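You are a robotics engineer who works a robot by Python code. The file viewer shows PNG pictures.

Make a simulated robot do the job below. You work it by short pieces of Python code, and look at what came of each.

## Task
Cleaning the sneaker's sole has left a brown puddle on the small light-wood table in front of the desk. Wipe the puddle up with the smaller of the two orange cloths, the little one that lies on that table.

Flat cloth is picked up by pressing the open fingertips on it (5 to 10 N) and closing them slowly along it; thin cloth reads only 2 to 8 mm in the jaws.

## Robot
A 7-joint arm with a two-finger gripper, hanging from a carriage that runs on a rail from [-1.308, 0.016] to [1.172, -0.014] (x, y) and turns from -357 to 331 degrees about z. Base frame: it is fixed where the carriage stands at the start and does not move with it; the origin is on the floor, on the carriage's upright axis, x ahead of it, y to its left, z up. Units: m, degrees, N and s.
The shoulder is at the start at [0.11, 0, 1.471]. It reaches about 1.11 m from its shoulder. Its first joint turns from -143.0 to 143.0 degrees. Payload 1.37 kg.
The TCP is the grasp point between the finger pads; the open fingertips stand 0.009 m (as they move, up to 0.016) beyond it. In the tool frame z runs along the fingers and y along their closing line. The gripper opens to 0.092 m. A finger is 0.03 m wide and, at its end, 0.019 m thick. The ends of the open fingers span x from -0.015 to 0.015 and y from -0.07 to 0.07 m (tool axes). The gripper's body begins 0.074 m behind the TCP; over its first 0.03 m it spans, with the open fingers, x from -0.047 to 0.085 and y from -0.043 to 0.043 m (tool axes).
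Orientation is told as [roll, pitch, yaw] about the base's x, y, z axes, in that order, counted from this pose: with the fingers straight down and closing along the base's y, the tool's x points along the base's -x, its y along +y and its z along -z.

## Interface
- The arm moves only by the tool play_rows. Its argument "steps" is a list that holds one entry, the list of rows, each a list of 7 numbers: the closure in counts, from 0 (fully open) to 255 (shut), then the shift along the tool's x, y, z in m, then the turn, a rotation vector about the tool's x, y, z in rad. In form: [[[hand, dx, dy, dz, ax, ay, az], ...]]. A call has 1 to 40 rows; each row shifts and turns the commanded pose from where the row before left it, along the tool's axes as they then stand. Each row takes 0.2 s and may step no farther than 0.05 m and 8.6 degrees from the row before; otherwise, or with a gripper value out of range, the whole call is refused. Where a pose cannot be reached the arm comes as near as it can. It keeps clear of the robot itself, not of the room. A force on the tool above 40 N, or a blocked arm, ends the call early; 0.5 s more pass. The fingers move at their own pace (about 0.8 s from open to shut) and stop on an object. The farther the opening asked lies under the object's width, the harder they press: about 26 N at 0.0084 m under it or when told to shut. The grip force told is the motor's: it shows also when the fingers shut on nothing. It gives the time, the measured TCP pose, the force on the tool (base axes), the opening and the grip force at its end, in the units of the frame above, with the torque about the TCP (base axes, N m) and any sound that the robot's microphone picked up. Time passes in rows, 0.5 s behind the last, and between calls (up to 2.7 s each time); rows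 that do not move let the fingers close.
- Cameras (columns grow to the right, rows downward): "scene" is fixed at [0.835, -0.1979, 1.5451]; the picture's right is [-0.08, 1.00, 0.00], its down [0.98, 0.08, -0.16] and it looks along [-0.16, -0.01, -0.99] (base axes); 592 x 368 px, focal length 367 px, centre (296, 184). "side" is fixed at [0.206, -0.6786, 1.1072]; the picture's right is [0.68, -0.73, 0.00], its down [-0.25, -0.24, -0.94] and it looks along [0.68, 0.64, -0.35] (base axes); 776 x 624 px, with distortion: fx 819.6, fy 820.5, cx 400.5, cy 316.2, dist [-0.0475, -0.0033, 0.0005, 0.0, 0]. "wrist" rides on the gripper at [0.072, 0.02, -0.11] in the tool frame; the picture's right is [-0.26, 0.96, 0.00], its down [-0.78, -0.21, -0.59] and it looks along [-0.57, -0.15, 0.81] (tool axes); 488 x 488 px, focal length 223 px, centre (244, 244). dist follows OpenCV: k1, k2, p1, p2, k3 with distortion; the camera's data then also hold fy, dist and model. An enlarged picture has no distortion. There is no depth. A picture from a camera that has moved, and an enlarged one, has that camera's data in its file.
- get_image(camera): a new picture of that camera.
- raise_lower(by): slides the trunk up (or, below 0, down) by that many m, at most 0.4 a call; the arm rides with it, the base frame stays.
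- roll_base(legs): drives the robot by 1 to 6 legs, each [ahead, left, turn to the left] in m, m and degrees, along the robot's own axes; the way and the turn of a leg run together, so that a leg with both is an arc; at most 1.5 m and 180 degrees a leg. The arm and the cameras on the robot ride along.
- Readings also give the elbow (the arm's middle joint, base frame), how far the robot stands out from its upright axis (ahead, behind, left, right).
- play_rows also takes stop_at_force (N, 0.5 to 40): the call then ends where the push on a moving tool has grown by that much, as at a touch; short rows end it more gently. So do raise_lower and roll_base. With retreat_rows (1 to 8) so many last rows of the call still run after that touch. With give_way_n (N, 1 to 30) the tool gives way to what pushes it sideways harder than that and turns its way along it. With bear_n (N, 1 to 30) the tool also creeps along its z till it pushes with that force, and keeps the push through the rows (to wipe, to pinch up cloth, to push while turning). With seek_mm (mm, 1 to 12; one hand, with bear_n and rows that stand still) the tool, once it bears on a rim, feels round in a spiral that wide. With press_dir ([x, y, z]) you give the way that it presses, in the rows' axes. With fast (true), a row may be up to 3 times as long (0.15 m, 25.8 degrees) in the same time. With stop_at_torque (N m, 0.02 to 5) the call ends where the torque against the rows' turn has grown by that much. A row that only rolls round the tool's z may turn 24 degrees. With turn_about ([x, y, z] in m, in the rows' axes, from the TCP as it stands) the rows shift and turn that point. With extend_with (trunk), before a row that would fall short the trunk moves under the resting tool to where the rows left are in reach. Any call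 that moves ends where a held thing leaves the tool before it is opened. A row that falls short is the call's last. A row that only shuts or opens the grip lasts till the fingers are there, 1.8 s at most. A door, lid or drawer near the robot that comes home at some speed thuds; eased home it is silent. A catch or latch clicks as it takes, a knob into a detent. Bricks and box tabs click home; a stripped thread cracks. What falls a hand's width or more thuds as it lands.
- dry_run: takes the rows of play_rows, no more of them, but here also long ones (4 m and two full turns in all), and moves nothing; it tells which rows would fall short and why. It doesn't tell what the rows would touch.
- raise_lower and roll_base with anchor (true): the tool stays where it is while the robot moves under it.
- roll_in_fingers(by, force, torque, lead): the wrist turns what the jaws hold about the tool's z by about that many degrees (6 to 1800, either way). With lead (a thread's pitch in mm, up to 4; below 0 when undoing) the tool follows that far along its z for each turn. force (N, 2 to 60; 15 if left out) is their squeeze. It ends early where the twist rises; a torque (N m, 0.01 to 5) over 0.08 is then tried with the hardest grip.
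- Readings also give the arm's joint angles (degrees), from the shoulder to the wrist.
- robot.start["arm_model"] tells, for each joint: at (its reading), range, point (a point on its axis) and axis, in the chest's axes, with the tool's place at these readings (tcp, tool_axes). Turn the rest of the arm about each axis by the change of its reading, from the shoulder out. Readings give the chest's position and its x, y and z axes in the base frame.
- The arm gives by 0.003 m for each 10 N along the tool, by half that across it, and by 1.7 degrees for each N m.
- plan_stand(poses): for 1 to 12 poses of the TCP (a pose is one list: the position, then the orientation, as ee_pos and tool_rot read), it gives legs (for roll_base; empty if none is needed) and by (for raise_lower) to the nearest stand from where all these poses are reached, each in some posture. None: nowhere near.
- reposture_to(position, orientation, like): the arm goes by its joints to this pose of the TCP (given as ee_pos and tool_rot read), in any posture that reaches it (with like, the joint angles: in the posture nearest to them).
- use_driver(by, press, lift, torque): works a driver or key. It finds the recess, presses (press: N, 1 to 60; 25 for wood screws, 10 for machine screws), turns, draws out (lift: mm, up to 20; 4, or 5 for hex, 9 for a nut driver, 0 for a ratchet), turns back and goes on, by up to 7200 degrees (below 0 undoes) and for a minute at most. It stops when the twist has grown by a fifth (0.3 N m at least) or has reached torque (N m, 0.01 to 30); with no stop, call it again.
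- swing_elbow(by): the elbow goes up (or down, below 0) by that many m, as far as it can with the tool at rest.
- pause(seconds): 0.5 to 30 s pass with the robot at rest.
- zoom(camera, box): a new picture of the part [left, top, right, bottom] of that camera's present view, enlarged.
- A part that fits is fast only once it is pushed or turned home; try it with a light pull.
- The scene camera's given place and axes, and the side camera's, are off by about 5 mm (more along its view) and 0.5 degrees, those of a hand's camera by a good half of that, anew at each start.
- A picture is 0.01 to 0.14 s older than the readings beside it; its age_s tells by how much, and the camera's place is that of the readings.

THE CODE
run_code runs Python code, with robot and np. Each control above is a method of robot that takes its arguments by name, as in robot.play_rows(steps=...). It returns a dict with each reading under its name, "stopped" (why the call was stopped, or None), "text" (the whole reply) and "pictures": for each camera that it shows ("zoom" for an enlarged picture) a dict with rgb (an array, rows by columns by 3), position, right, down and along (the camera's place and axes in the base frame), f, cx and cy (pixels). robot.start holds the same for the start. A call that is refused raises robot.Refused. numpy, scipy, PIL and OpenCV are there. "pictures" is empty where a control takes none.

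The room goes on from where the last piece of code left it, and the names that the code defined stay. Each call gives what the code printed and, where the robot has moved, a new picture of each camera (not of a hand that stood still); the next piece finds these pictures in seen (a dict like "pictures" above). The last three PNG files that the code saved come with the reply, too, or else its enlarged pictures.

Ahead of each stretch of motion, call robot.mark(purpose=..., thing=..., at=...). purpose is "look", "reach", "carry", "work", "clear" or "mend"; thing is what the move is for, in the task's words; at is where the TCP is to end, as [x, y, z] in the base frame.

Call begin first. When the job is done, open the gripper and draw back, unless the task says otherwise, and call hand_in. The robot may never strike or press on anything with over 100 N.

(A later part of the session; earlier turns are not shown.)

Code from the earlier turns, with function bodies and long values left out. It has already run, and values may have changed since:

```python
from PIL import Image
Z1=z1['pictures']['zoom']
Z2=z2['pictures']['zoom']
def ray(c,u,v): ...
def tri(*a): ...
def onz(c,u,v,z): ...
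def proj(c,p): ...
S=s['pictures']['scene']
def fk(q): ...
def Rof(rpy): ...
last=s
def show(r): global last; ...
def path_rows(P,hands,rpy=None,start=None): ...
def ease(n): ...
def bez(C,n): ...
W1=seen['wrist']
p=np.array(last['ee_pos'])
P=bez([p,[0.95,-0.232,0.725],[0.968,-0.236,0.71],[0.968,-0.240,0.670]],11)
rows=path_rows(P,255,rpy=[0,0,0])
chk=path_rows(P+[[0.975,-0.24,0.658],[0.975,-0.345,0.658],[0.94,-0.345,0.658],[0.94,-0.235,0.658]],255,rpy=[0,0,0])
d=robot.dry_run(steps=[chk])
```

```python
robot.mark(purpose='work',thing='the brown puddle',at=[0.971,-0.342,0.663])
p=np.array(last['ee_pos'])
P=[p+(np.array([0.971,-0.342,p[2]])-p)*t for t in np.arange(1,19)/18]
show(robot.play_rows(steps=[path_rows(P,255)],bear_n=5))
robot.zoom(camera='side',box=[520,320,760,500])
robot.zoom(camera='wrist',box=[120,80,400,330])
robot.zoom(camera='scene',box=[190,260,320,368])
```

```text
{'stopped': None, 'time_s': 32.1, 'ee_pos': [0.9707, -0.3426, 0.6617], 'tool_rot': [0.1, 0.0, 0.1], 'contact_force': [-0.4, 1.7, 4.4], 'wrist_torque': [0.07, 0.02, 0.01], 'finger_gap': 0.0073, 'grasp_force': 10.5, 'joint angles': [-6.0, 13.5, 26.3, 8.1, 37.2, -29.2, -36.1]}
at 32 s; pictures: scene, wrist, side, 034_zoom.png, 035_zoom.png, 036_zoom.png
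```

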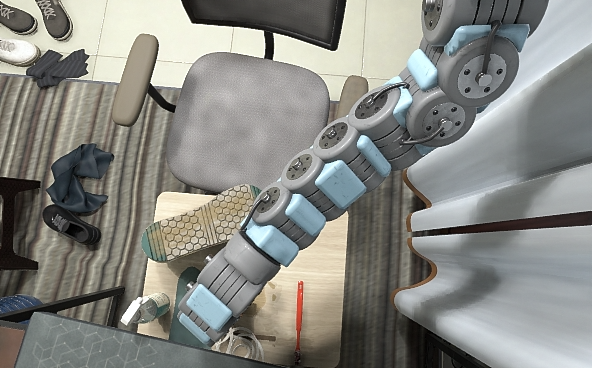

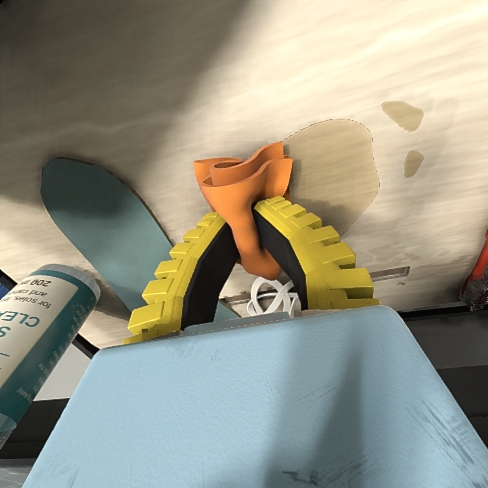

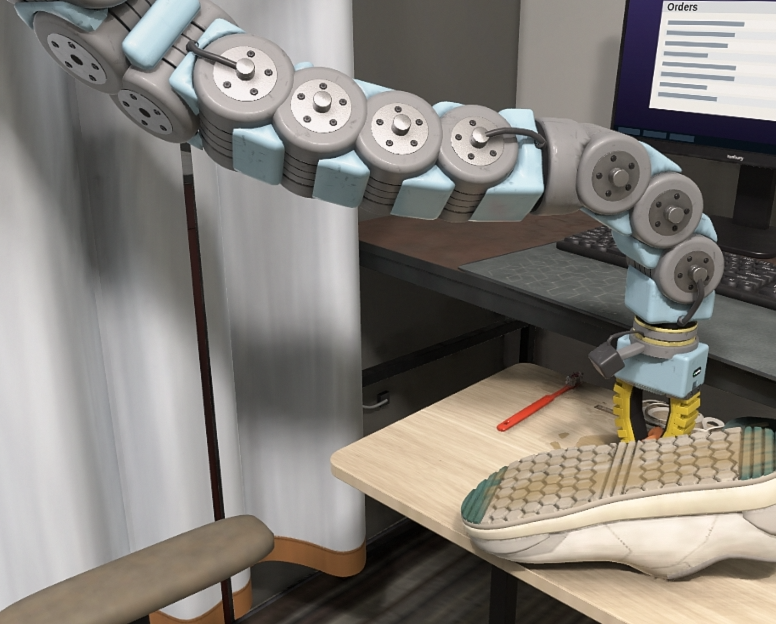

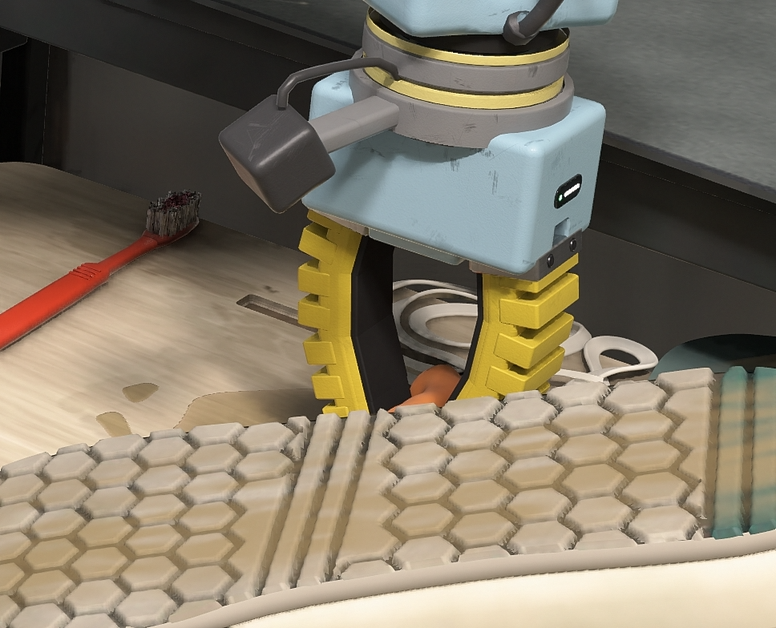

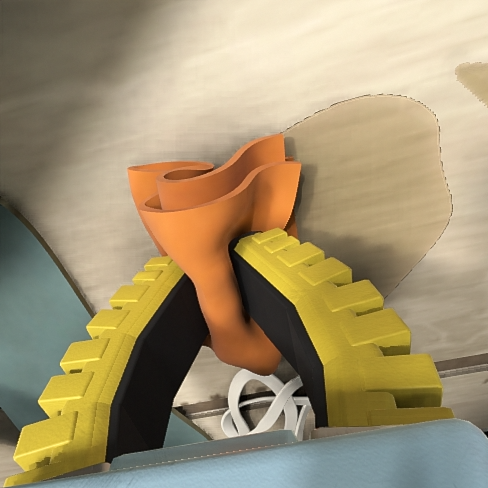

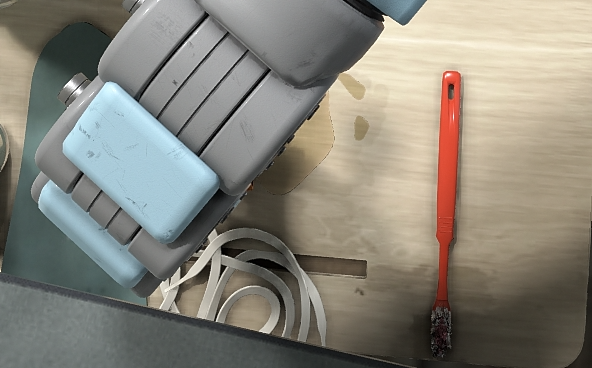

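```python
W3=seen['wrist']
for uv in [(382,103),(423,113),(412,131),(415,152),(408,178),(340,119),(380,185),(345,235),(290,138)]: print(uv,onz(W3,*uv,0.64))
def poly(pts,step=0.006):
    p=np.array(last['ee_pos']);pts=np.array([p[:2]]+[np.array(q) for q in pts])
    for _ in range(3):
        n=[pts[0]]
        for a,b in zip(pts[:-1],pts[1:]):
            L=np.linalg.norm(b-a);f=min(0.25,0.007/max(L,1e-6))
            n+=[a+(b-a)*f,b-(b-a)*f]
        pts=np.array(n+[pts[-1]])
    sL=np.r_[0,np.cumsum(np.linalg.norm(np.diff(pts,axis=0),axis=1))]
    n=int(np.ceil(sL[-1]/step));t=np.arange(1,n+1)/n*sL[-1]
    return [np.array([np.interp(u,sL,pts[:,0]),np.interp(u,sL,pts[:,1]),p[2]]) for u in t]
robot.mark(purpose='work',thing='the brown puddle',at=[0.942,-0.232,0.662])
P=poly([[0.942,-0.340],[0.942,-0.232]])
show(robot.play_rows(steps=[path_rows(P,255)],bear_n=5))
robot.zoom(camera='wrist',box=[60,100,340,350])
robot.zoom(camera='scene',box=[190,260,320,368])
robot.zoom(camera='side',box=[460,320,700,500])
```

```text
(382, 103) [ 0.9234 -0.2569  0.64  ]
(423, 113) [ 0.9335 -0.2363  0.64  ]
(412, 131) [ 0.941  -0.2403  0.64  ]
(415, 152) [ 0.953  -0.2369  0.64  ]
(408, 178) [ 0.968  -0.2384  0.64  ]
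(340, 119) [ 0.9251 -0.2773  0.64  ]
(380, 185) [ 0.9682 -0.2543  0.64  ]
(345, 235) [ 1.0007 -0.2751  0.64  ]
(290, 138) [ 0.9274 -0.3037  0.64  ]
{'stopped': None, 'time_s': 36.9, 'ee_pos': [0.9406, -0.2348, 0.6616], 'tool_rot': [-0.3, -0.1, 0.0], 'contact_force': [0.5, -2.3, 4.6], 'wrist_torque': [-0.05, 0.01, 0.0], 'finger_gap': 0.0069, 'grasp_force': 10.1, 'joint angles': [-3.5, 5.7, 27.0, 19.1, 51.1, -32.9, -7.5]}
at 37 s; pictures: scene, wrist, side, 039_zoom.png, 040_zoom.png, 041_zoom.png
```

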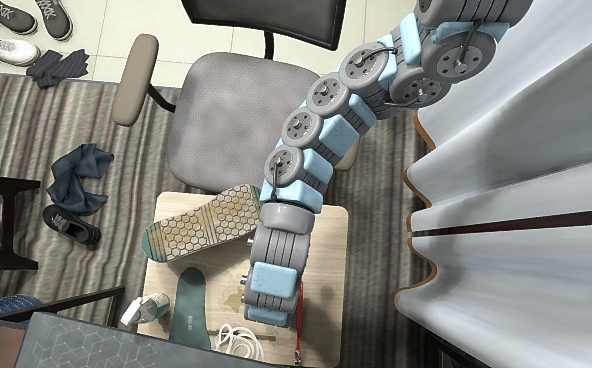

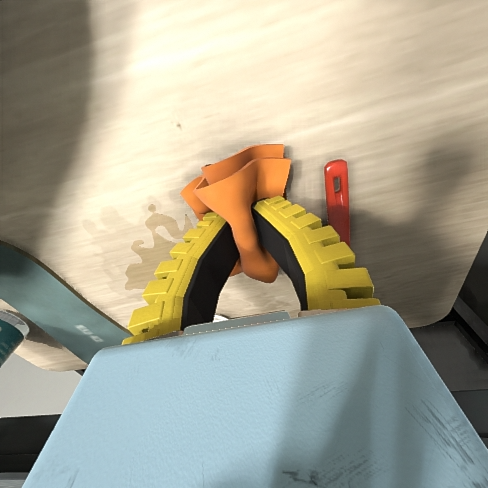

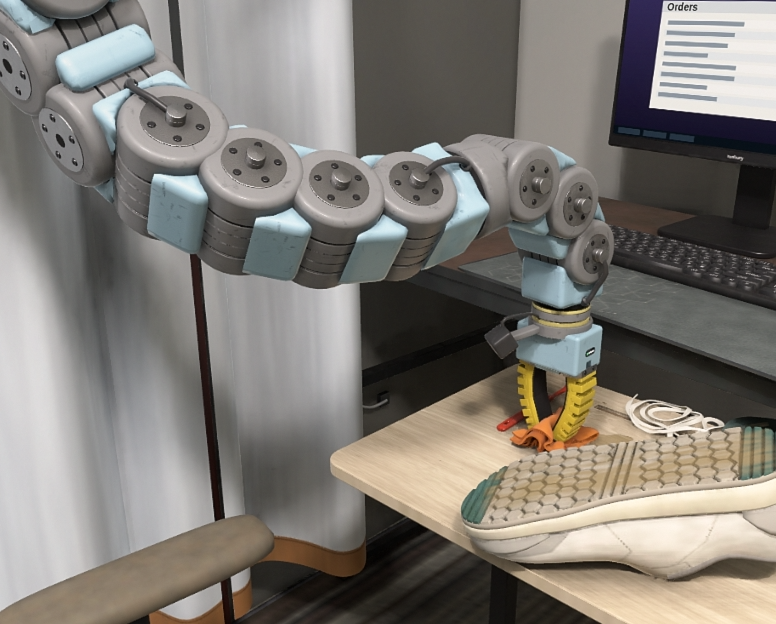

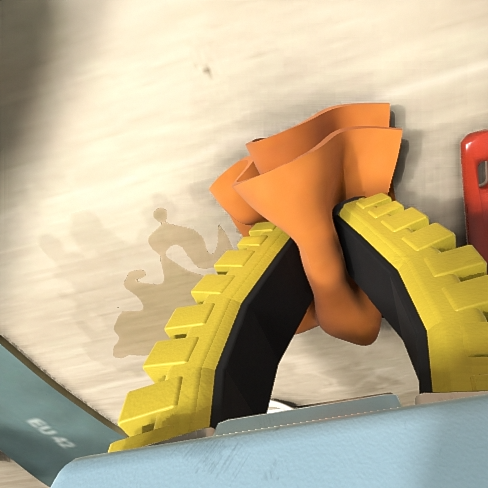

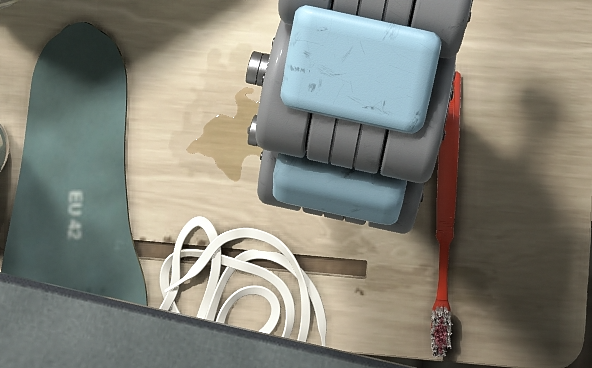

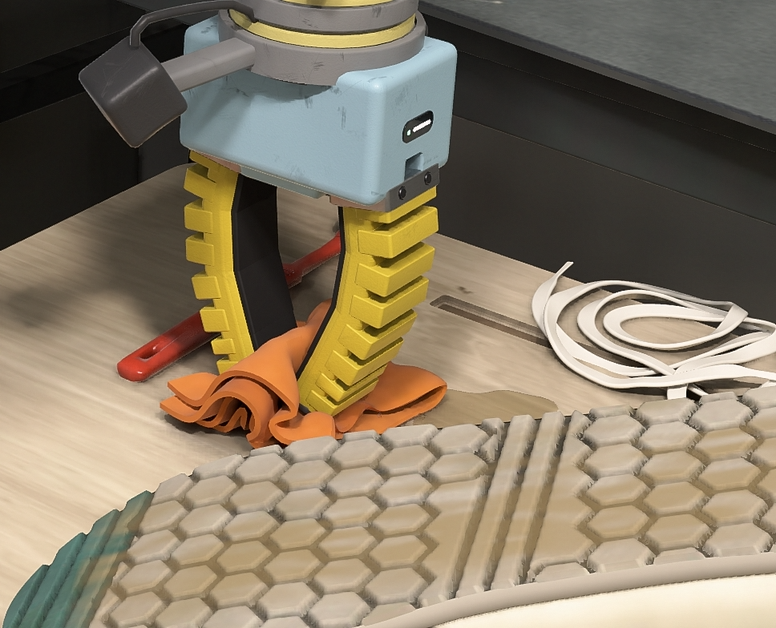

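```python
W4=seen['wrist']
zz=robot.zoom(camera='side',box=[460,320,700,500])['pictures']['zoom']
print(onz(W4,232,275,0.645),onz(W4,270,283,0.668),onz(W4,285,145,0.648),onz(W4,291,160,0.654))
print(onz(zz,446,385,0.648), onz(zz,558,404,0.64), onz(zz,600,388,0.642), onz(zz,690,397,0.642))
for uv in [(126,288),(131,245),(152,207),(85,222),(110,208)]: print(onz(W4,*uv,0.64))
print(onz(W3,260,277,0.645),onz(W3,290,283,0.645))
```

```text
[ 0.9843 -0.2552  0.645 ] [ 0.9766 -0.2256  0.668 ] [ 0.9003 -0.2007  0.648 ] [ 0.9067 -0.1995  0.654 ]
[ 0.9796 -0.2694  0.648 ] [ 1.0083 -0.2995  0.64  ] [ 1.0264 -0.3065  0.642 ] [ 1.0426 -0.3336  0.642 ]
[ 0.9804 -0.3488  0.64  ]
[ 0.941  -0.3195  0.64  ]
[ 0.9173 -0.2893  0.64  ]
[ 0.9156 -0.3392  0.64  ]
[ 0.9108 -0.3162  0.64  ]
[ 1.0202 -0.3417  0.645 ] [ 1.0332 -0.3199  0.645 ]
at 37 s; pictures: 043_zoom.png
```

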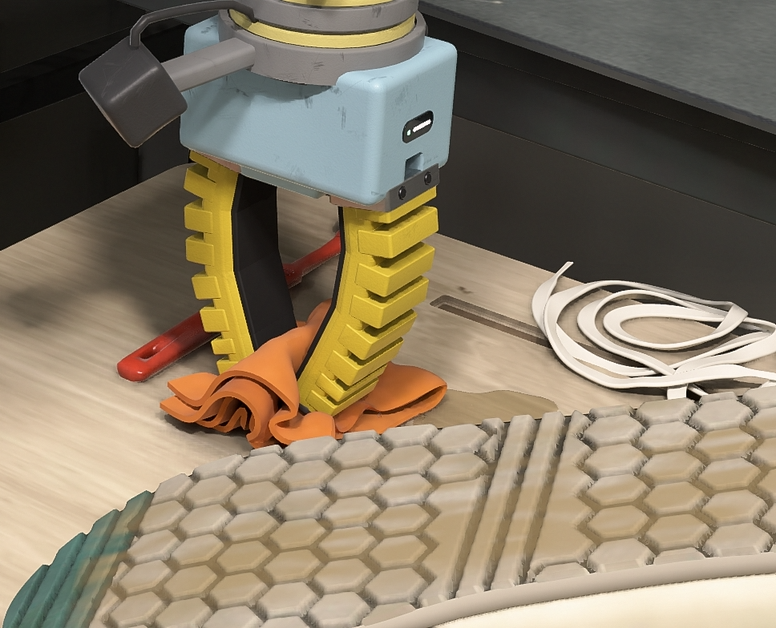

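```python
robot.mark(purpose='work',thing='the brown puddle',at=[0.972,-0.352,0.662])
P=poly([[0.986,-0.243],[0.986,-0.288],[0.977,-0.315],[0.972,-0.352]],step=0.005)
show(robot.play_rows(steps=[path_rows(P,255)],bear_n=5))
robot.zoom(camera='wrist',box=[180,60,460,330])
robot.zoom(camera='scene',box=[190,260,320,368])
```

```text
{'stopped': None, 'time_s': 43.6, 'ee_pos': [0.9706, -0.3467, 0.6611], 'tool_rot': [0.2, -0.1, -0.1], 'contact_force': [0.5, 2.2, 3.3], 'wrist_torque': [0.08, -0.01, 0.0], 'finger_gap': 0.0069, 'grasp_force': 10.2, 'joint angles': [-3.9, 14.3, 25.1, 7.7, 34.4, -29.0, -37.4]}
at 44 s; pictures: scene, wrist, side, 045_zoom.png, 046_zoom.png
```

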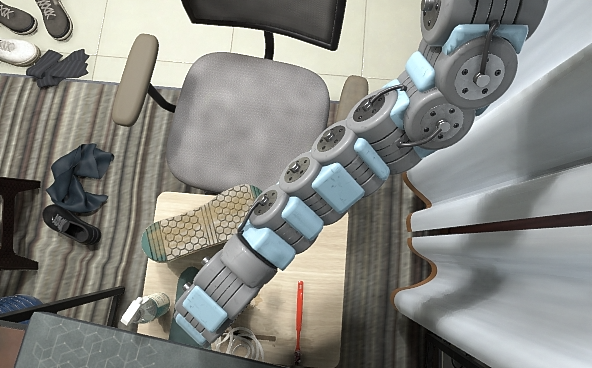

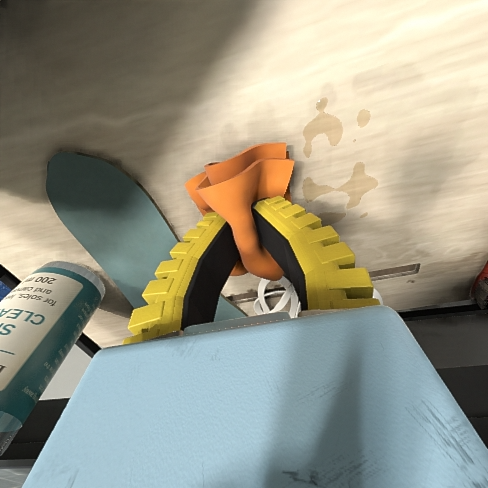

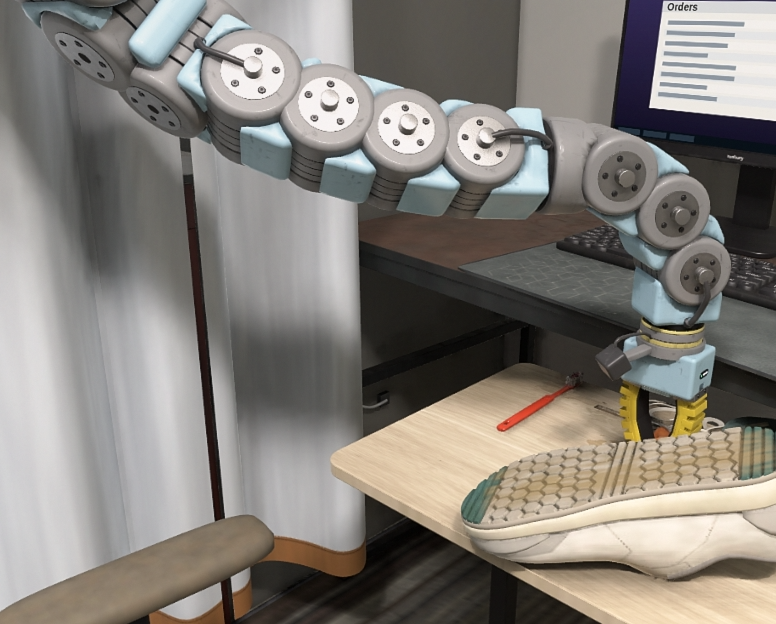

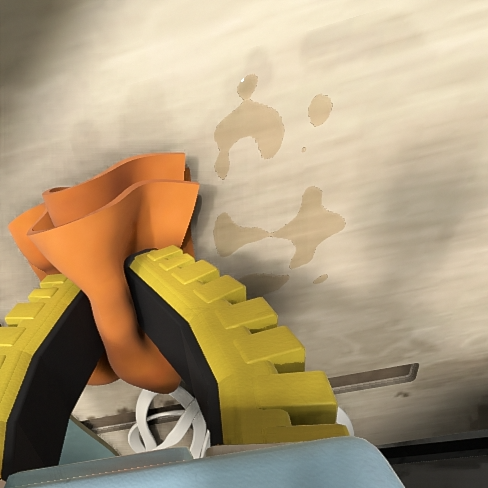

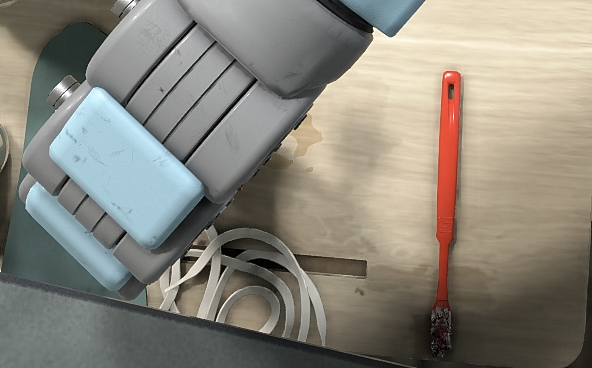

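```python
W5=seen['wrist']
for uv in [(322,103),(322,125),(363,117),(360,182),(312,188),(332,217),(364,214)]: print(onz(W5,*uv,0.64))
robot.mark(purpose='work',thing='the brown puddle',at=[0.962,-0.243,0.661])
P=poly([[0.972,-0.30],[0.970,-0.255],[0.962,-0.243]],step=0.005)
show(robot.play_rows(steps=[path_rows(P,255)],bear_n=5))
robot.zoom(camera='wrist',box=[40,60,340,330])
robot.zoom(camera='scene',box=[190,260,320,368])
```

```text
[ 0.9173 -0.2921  0.64  ]
[ 0.9273 -0.2928  0.64  ]
[ 0.9291 -0.2721  0.64  ]
[ 0.9649 -0.2724  0.64  ]
[ 0.9611 -0.3009  0.64  ]
[ 0.9853 -0.2898  0.64  ]
[ 0.9886 -0.2691  0.64  ]
{'stopped': None, 'time_s': 48.4, 'ee_pos': [0.9631, -0.2474, 0.6606], 'tool_rot': [-0.3, -0.1, -0.2], 'contact_force': [0.5, -2.9, 5.9], 'wrist_torque': [0.02, 0.01, -0.03], 'finger_gap': 0.0072, 'grasp_force': 10.3, 'joint angles': [-4.7, 7.6, 25.6, 16.9, 46.4, -32.6, -12.6]}
at 48 s; pictures: scene, wrist, side, 049_zoom.png, 050_zoom.png
```

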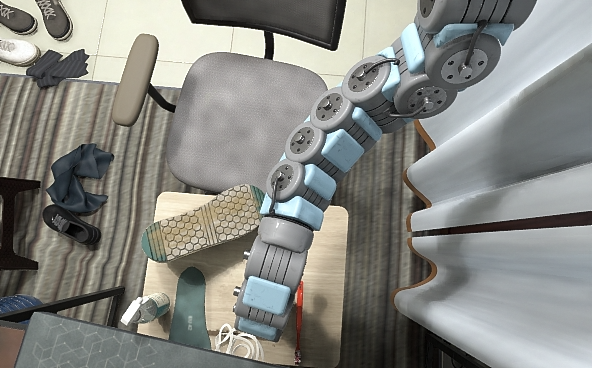

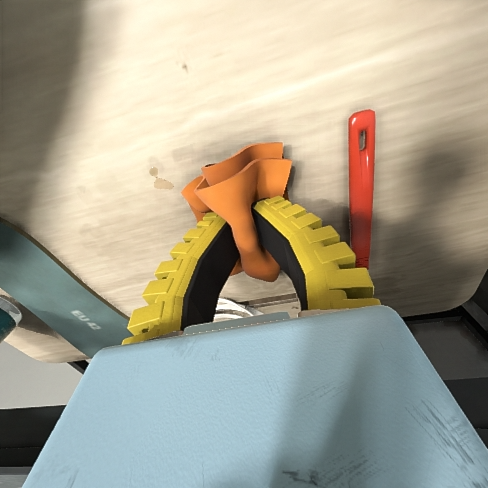

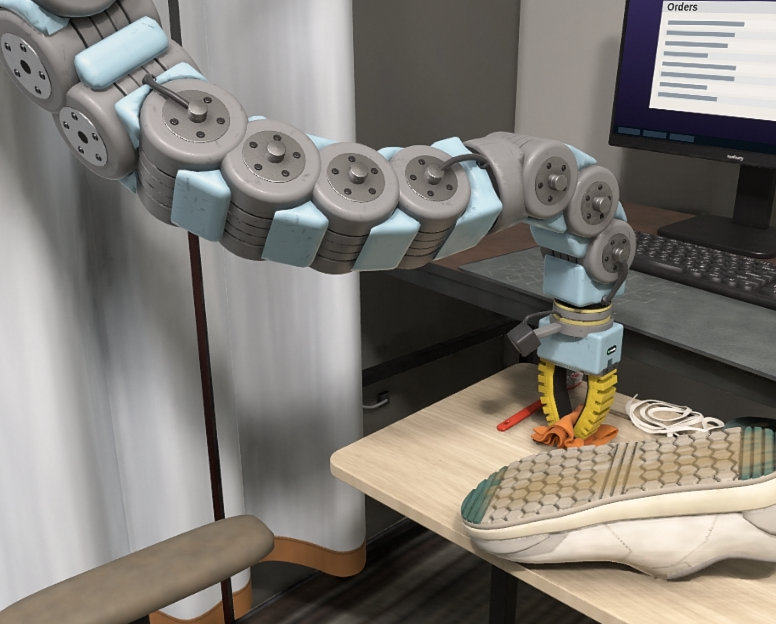

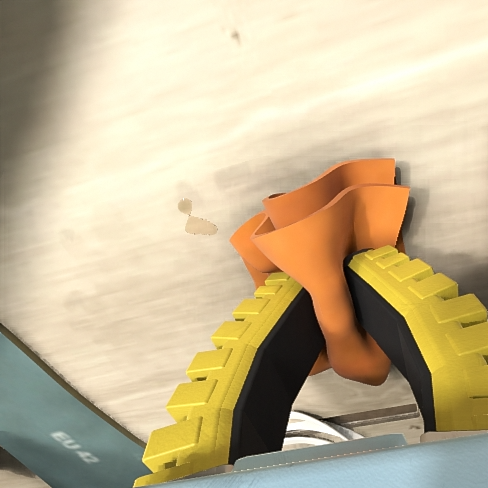

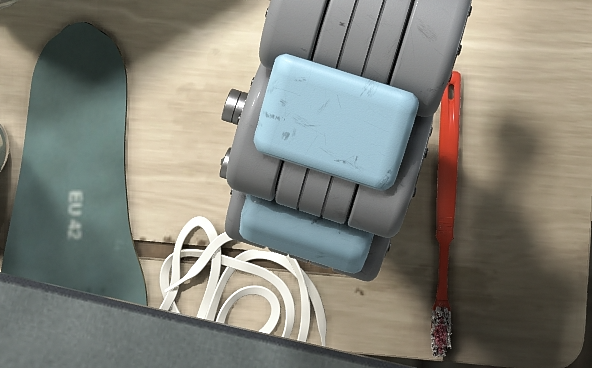

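```python
robot.mark(purpose='work',thing='the brown puddle',at=[0.924,-0.322,0.661])
P=poly([[0.924,-0.252],[0.924,-0.322]],step=0.005)
show(robot.play_rows(steps=[path_rows(P,255)],bear_n=5))
robot.zoom(camera='wrist',box=[170,80,440,330])
robot.zoom(camera='scene',box=[190,260,320,368])
robot.zoom(camera='side',box=[480,340,720,520])
```

```text
{'stopped': None, 'time_s': 53.1, 'ee_pos': [0.9246, -0.3187, 0.6606], 'tool_rot': [0.0, -0.2, -0.1], 'contact_force': [-0.1, 2.9, 4.6], 'wrist_torque': [0.05, 0.02, 0.0], 'finger_gap': 0.0066, 'grasp_force': 10.4, 'joint angles': [0.6, 7.8, 27.2, 15.5, 48.7, -31.9, -22.9]}
at 53 s; pictures: scene, wrist, side, 053_zoom.png, 054_zoom.png, 055_zoom.png
```

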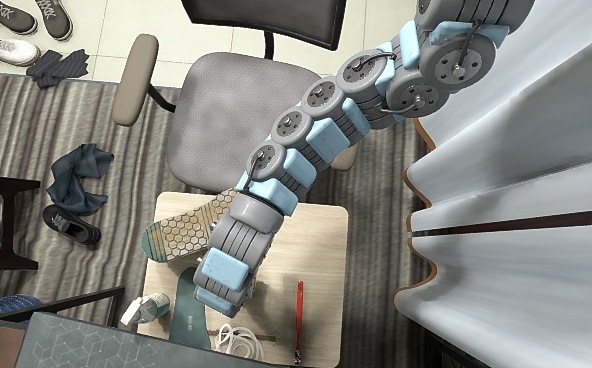

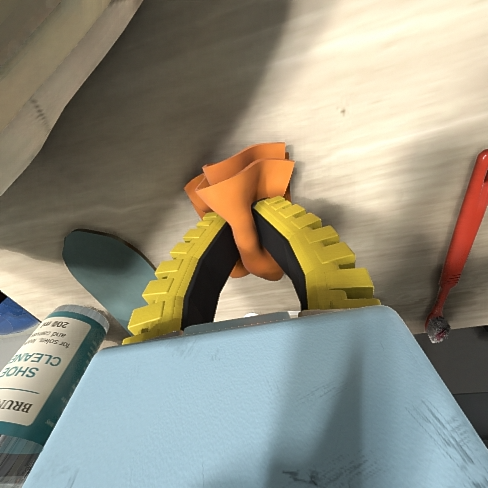

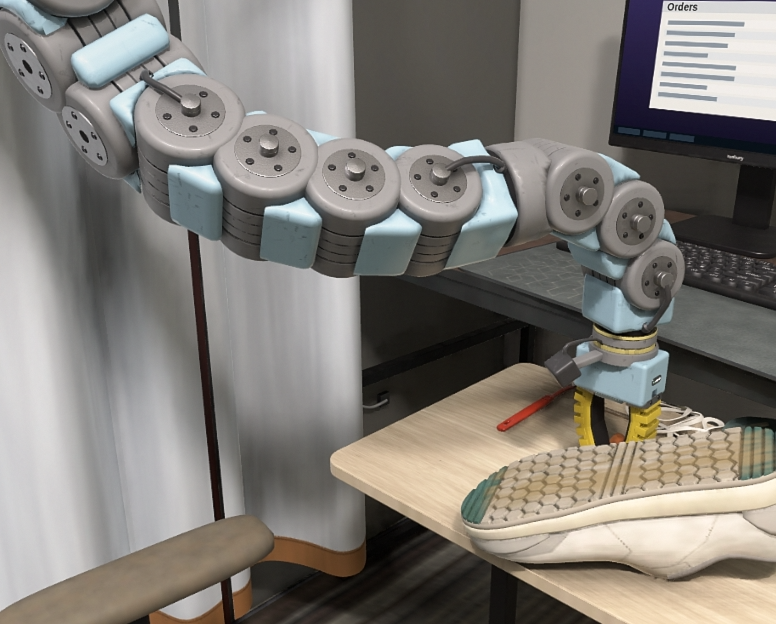

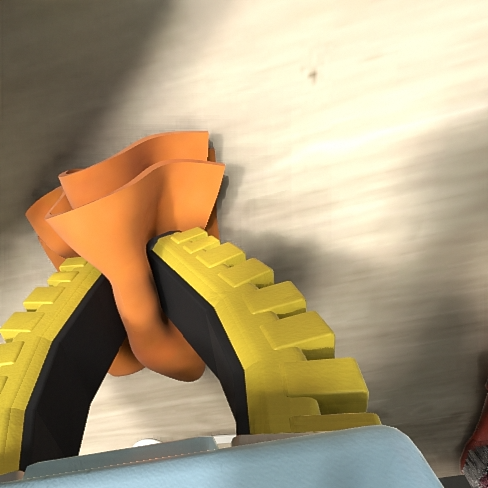

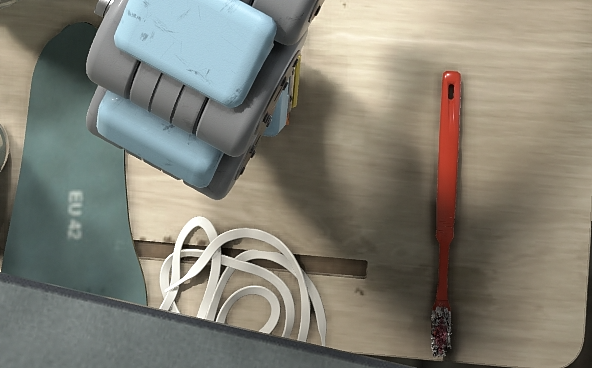

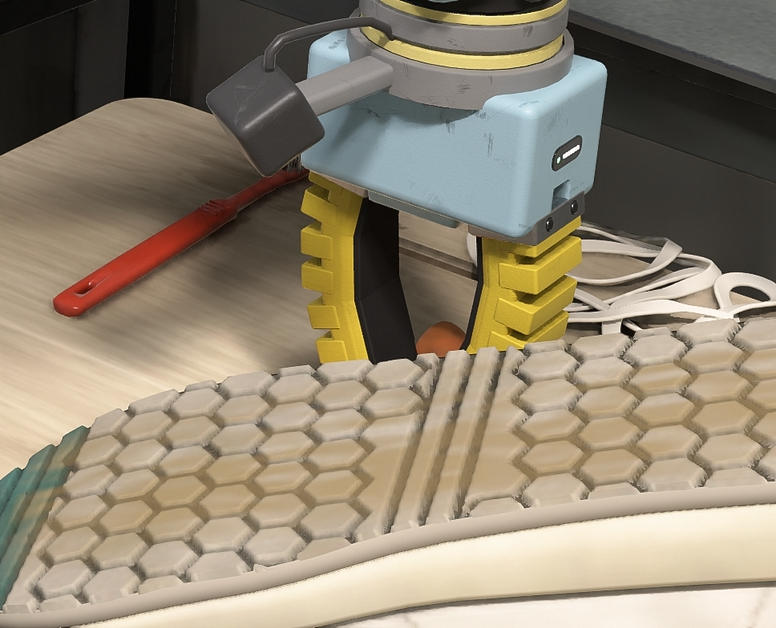

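```python
robot.mark(purpose='carry',thing='the little orange cloth',at=[0.795,-0.143,0.71])
p=np.array(last['ee_pos'])
P=bez([p,[p[0],p[1]+0.005,0.745],[0.88,-0.19,0.73],[0.80,-0.145,0.735],[0.795,-0.143,0.71]],14)
show(robot.play_rows(steps=[path_rows(P,255,rpy=[0,0,0])]))
za=robot.zoom(camera='scene',box=[190,260,320,368])
zb=robot.zoom(camera='scene',box=[205,262,305,328])
robot.zoom(camera='side',box=[340,340,700,500])
```

```text
{'stopped': None, 'time_s': 56.3, 'ee_pos': [0.7961, -0.1455, 0.7094], 'tool_rot': [-0.1, -0.1, 0.0], 'contact_force': [0.5, -0.6, -0.5], 'wrist_torque': [0.0, 0.01, 0.01], 'finger_gap': 0.0066, 'grasp_force': 9.3, 'joint angles': [23.9, -0.2, 29.9, 33.8, 67.1, -36.8, 17.0]}
at 56 s; pictures: scene, wrist, side, 058_zoom.png, 059_zoom.png, 060_zoom.png
```

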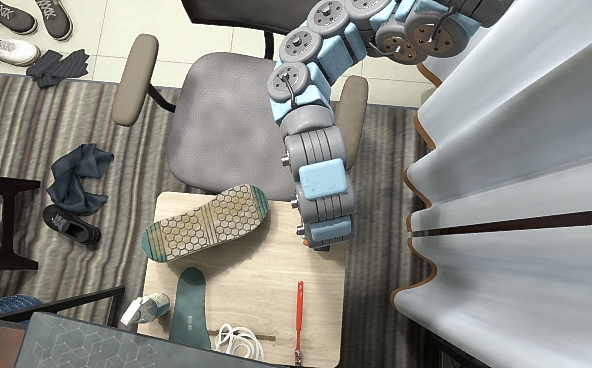

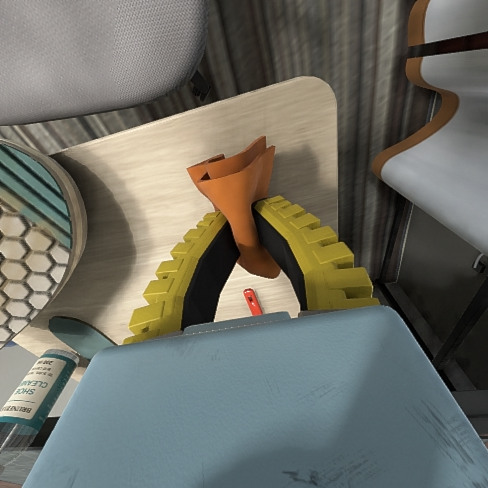

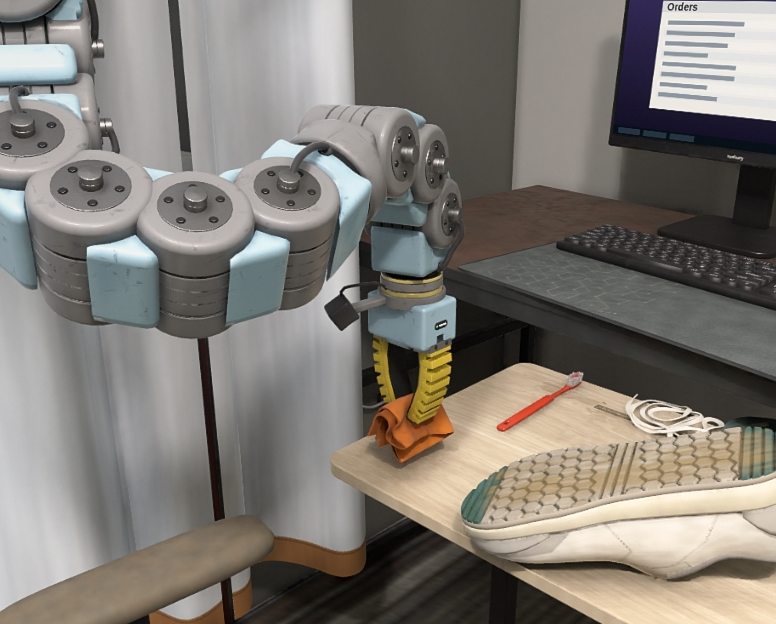

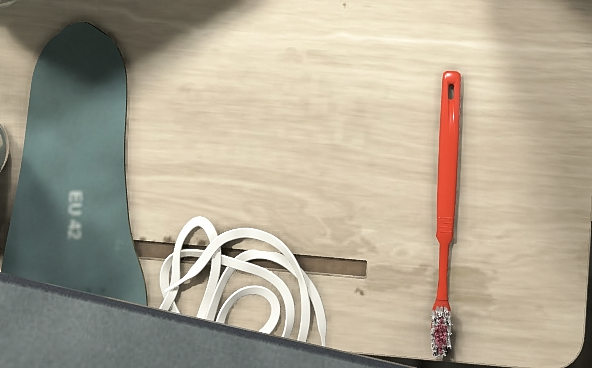

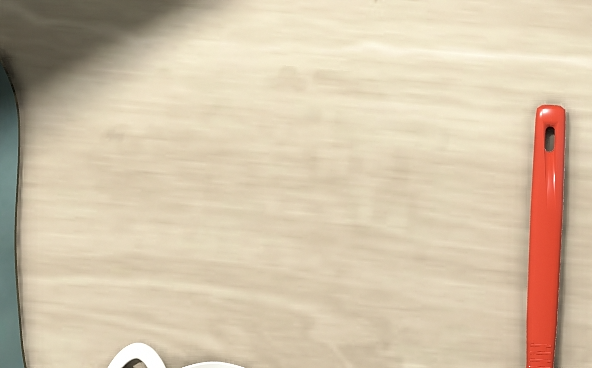

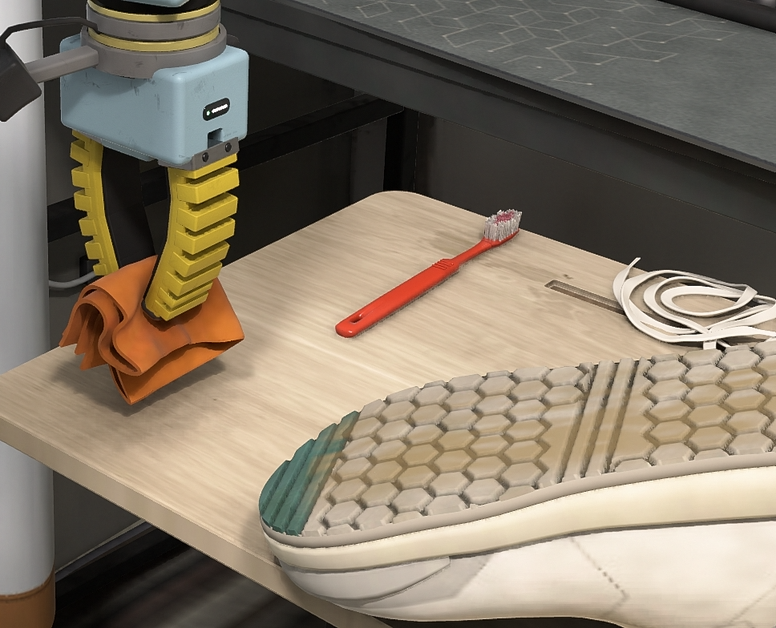

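```python
robot.mark(purpose='carry',thing='the little orange cloth',at=[0.796,-0.144,0.666])
p=np.array(last['ee_pos'])
show(robot.play_rows(steps=[path_rows(bez([p,[0.796,-0.144,0.666]],7),255,rpy=[0,0,0])],stop_at_force=4))
robot.mark(purpose='clear',thing='the little orange cloth',at=[0.796,-0.144,0.666])
show(robot.play_rows(steps=[[[100,0,0,0,0,0,0]]]))
robot.zoom(camera='side',box=[335,370,495,510])
```

```text
{'stopped': None, 'time_s': 58.5, 'ee_pos': [0.7948, -0.1427, 0.6666], 'tool_rot': [0.0, 0.0, -0.1], 'contact_force': [-0.3, -1.1, 2.4], 'wrist_torque': [0.0, 0.02, -0.01], 'finger_gap': 0.0072, 'grasp_force': 9.6, 'joint angles': [15.7, -1.8, 31.1, 31.4, 63.8, -33.8, 16.2]}
{'stopped': None, 'time_s': 59.4, 'ee_pos': [0.7949, -0.142, 0.6655], 'tool_rot': [0.1, 0.1, -0.1], 'contact_force': [0.6, -0.3, -0.3], 'wrist_torque': [-0.02, 0.0, 0.01], 'finger_gap': 0.0562, 'grasp_force': 2.2, 'joint angles': [15.5, -1.8, 31.0, 31.3, 63.8, -33.8, 16.0]}
at 59 s; pictures: scene, wrist, side, 064_zoom.png
```

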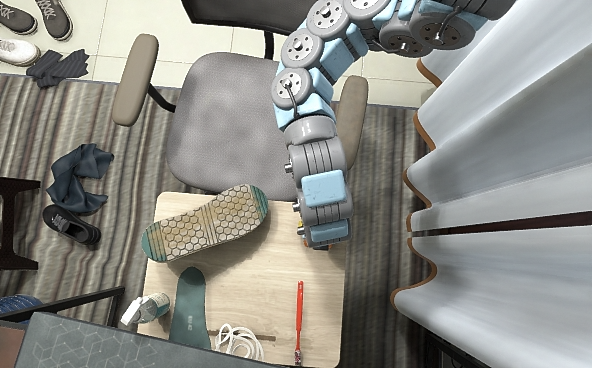

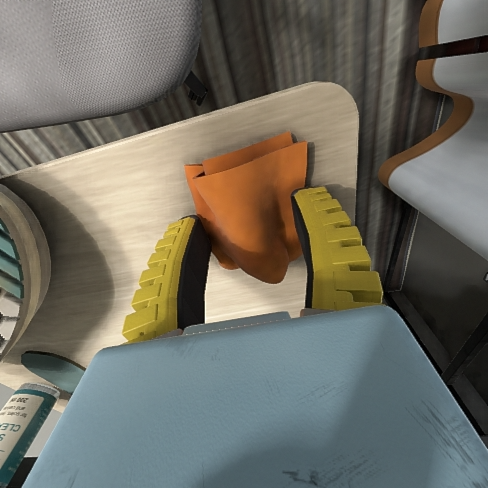

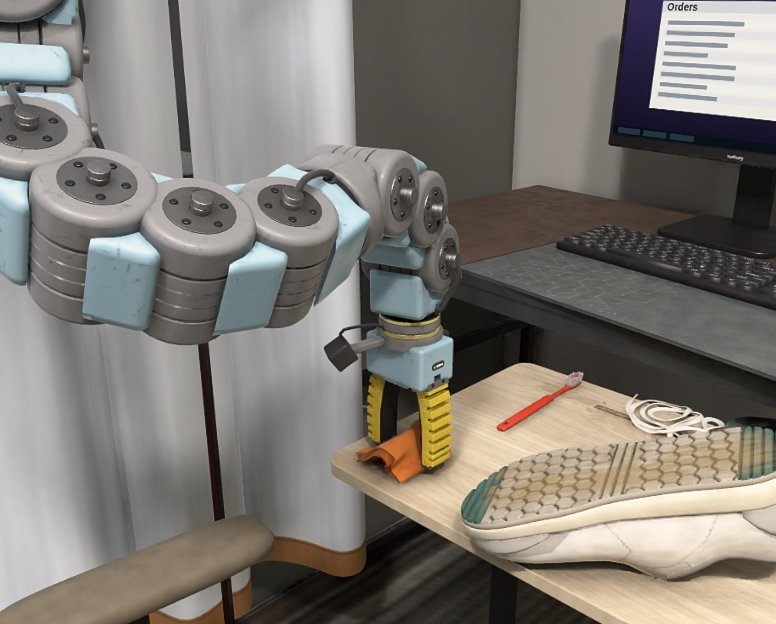

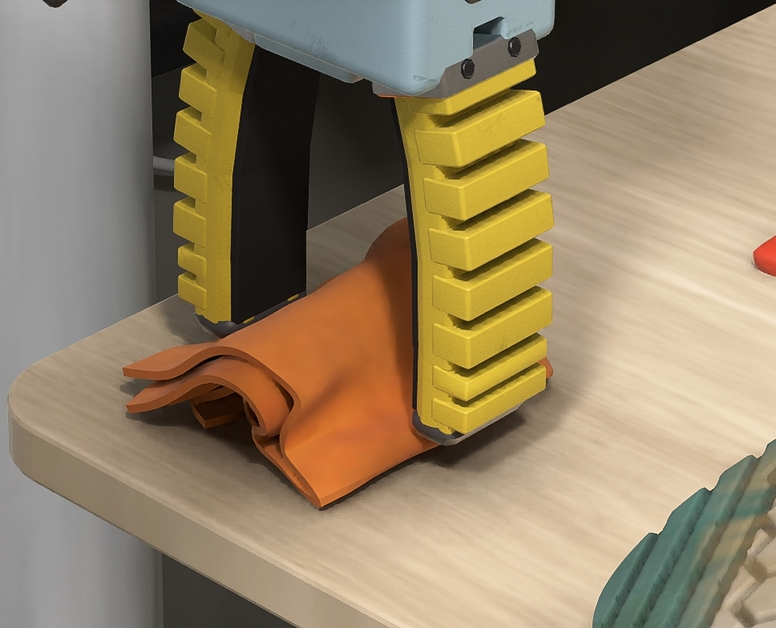

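```python
p=np.array(last['ee_pos'])
for tgt in ([0.795,-0.165,0.82],[0.795,-0.20,0.82],[0.80,-0.24,0.82]):
    rows=path_rows(bez([p,[p[0],p[1],0.76],tgt],9),[80,55,30,10,0,0,0,0,0],rpy=[0,0,0])
    d=robot.dry_run(steps=[rows]);print(tgt,d['text'])
    if 'every row' in d['text']:
        robot.mark(purpose='clear',thing='the little orange cloth',at=tgt)
        show(robot.play_rows(steps=[rows]));break
robot.zoom(camera='scene',box=[120,170,380,368])
robot.zoom(camera='side',box=[320,340,776,624])
```

```text
[0.795, -0.165, 0.82] every row is in reach
{'stopped': None, 'time_s': 61.5, 'ee_pos': [0.795, -0.1662, 0.8196], 'tool_rot': [0.0, 0.0, -0.1], 'contact_force': [-0.1, 0.0, -0.6], 'wrist_torque': [-0.02, 0.01, 0.02], 'finger_gap': 0.092, 'grasp_force': 0.0, 'joint angles': [35.5, 5.8, 33.8, 36.6, 93.1, -39.3, 25.3]}
at 61 s; pictures: scene, wrist, side, 068_zoom.png, 069_zoom.png
```

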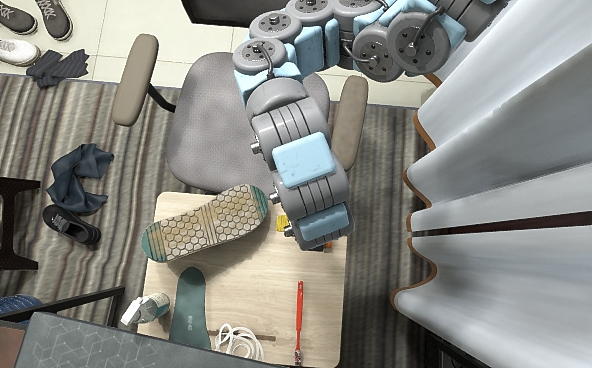

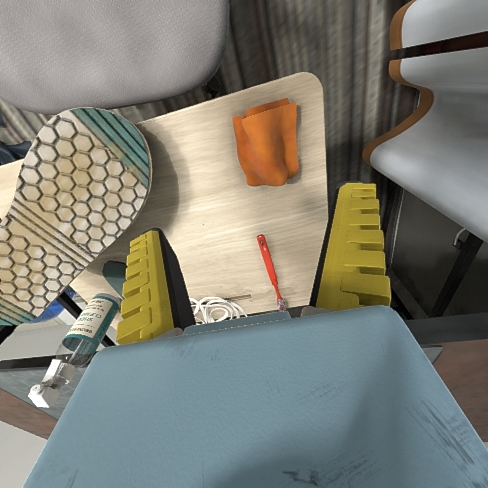

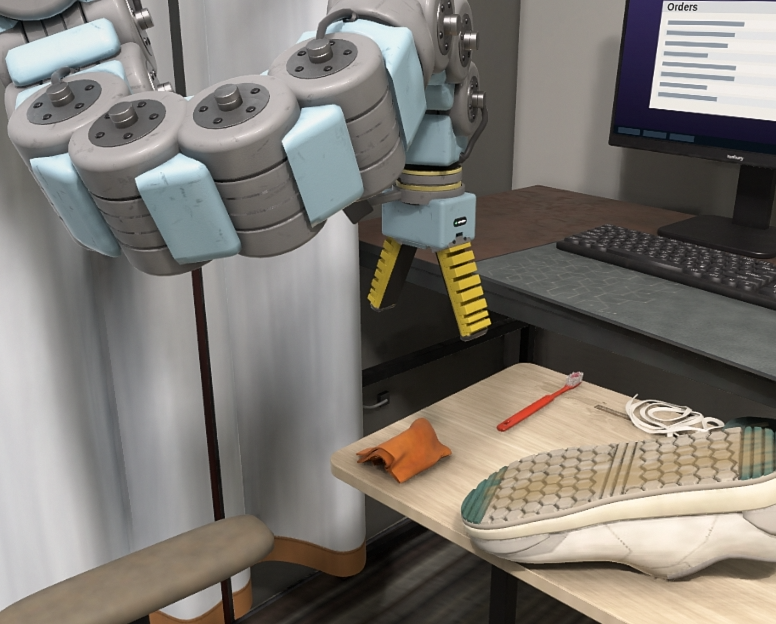

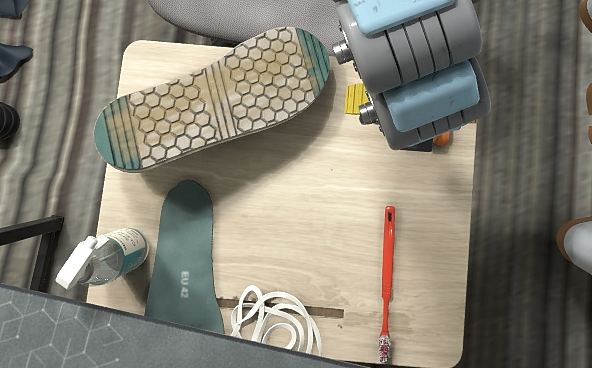

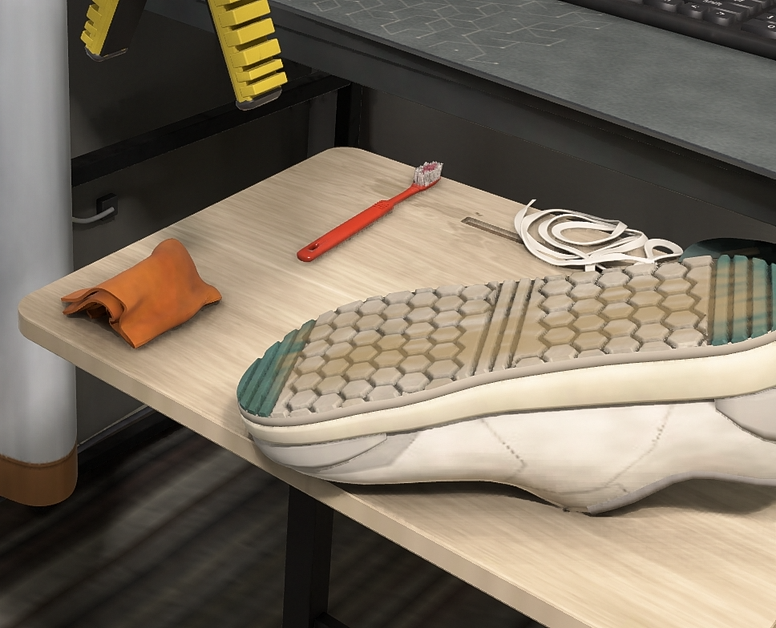

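```python
a=S['rgb'].astype(float);b=seen['scene']['rgb'].astype(float)
dd=np.clip(np.abs(a-b*np.median(a/(b+1e-3))).max(2)*3,0,255).astype(np.uint8)
Image.fromarray(dd).resize((1184,736)).save('diff.png')
zc=robot.zoom(camera='scene',box=[205,262,305,328])['pictures']['zoom']
Image.fromarray(zc['rgb'].astype(np.uint8)).save('wiped.png')
print(last['stands out'],last['elbow'])
```

```text
[0.484, 0.14, 0.108, 0.324] [0.5931, -0.2584, 1.0396]
at 61 s; pictures: diff.png, wiped.png
```

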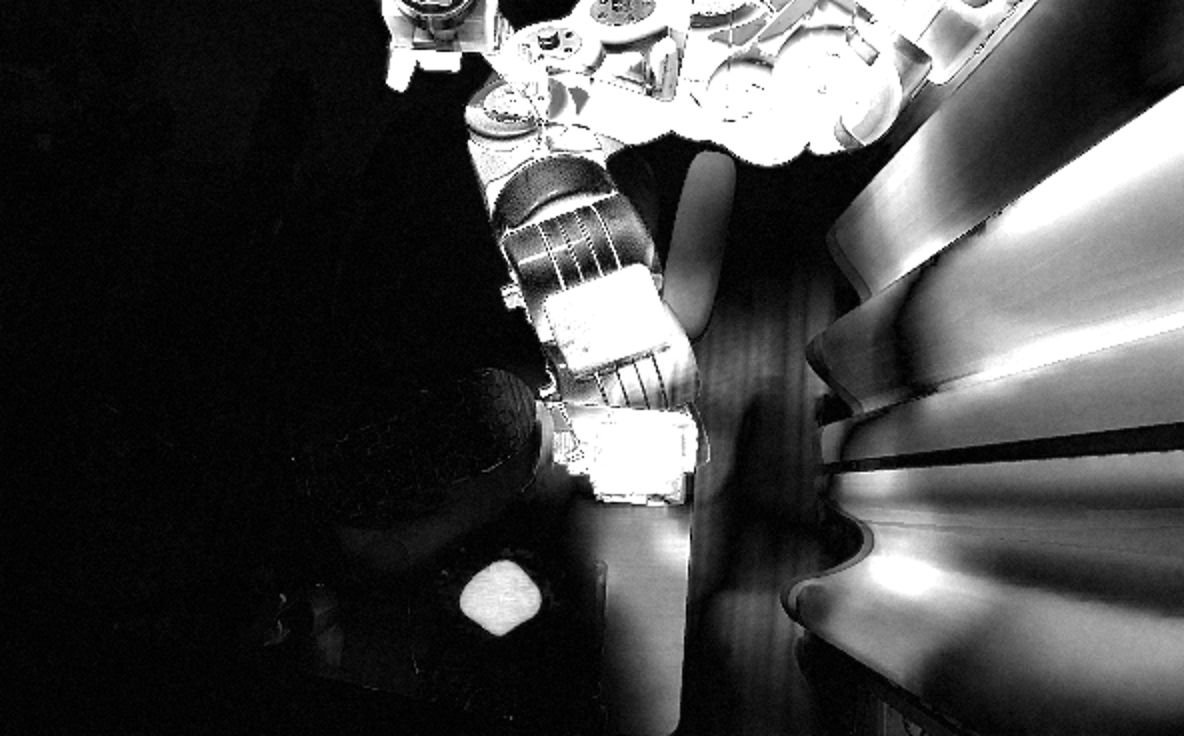

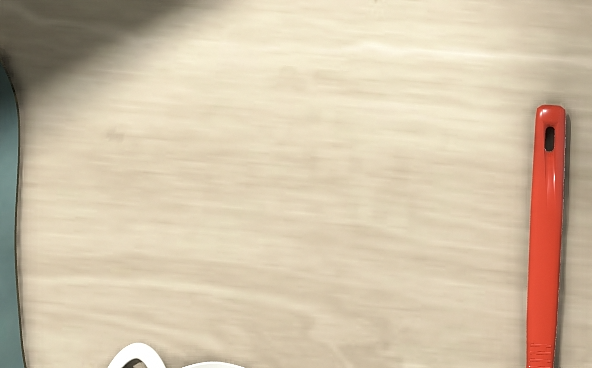

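Request:
hand_in()

```text
Handed in.
```

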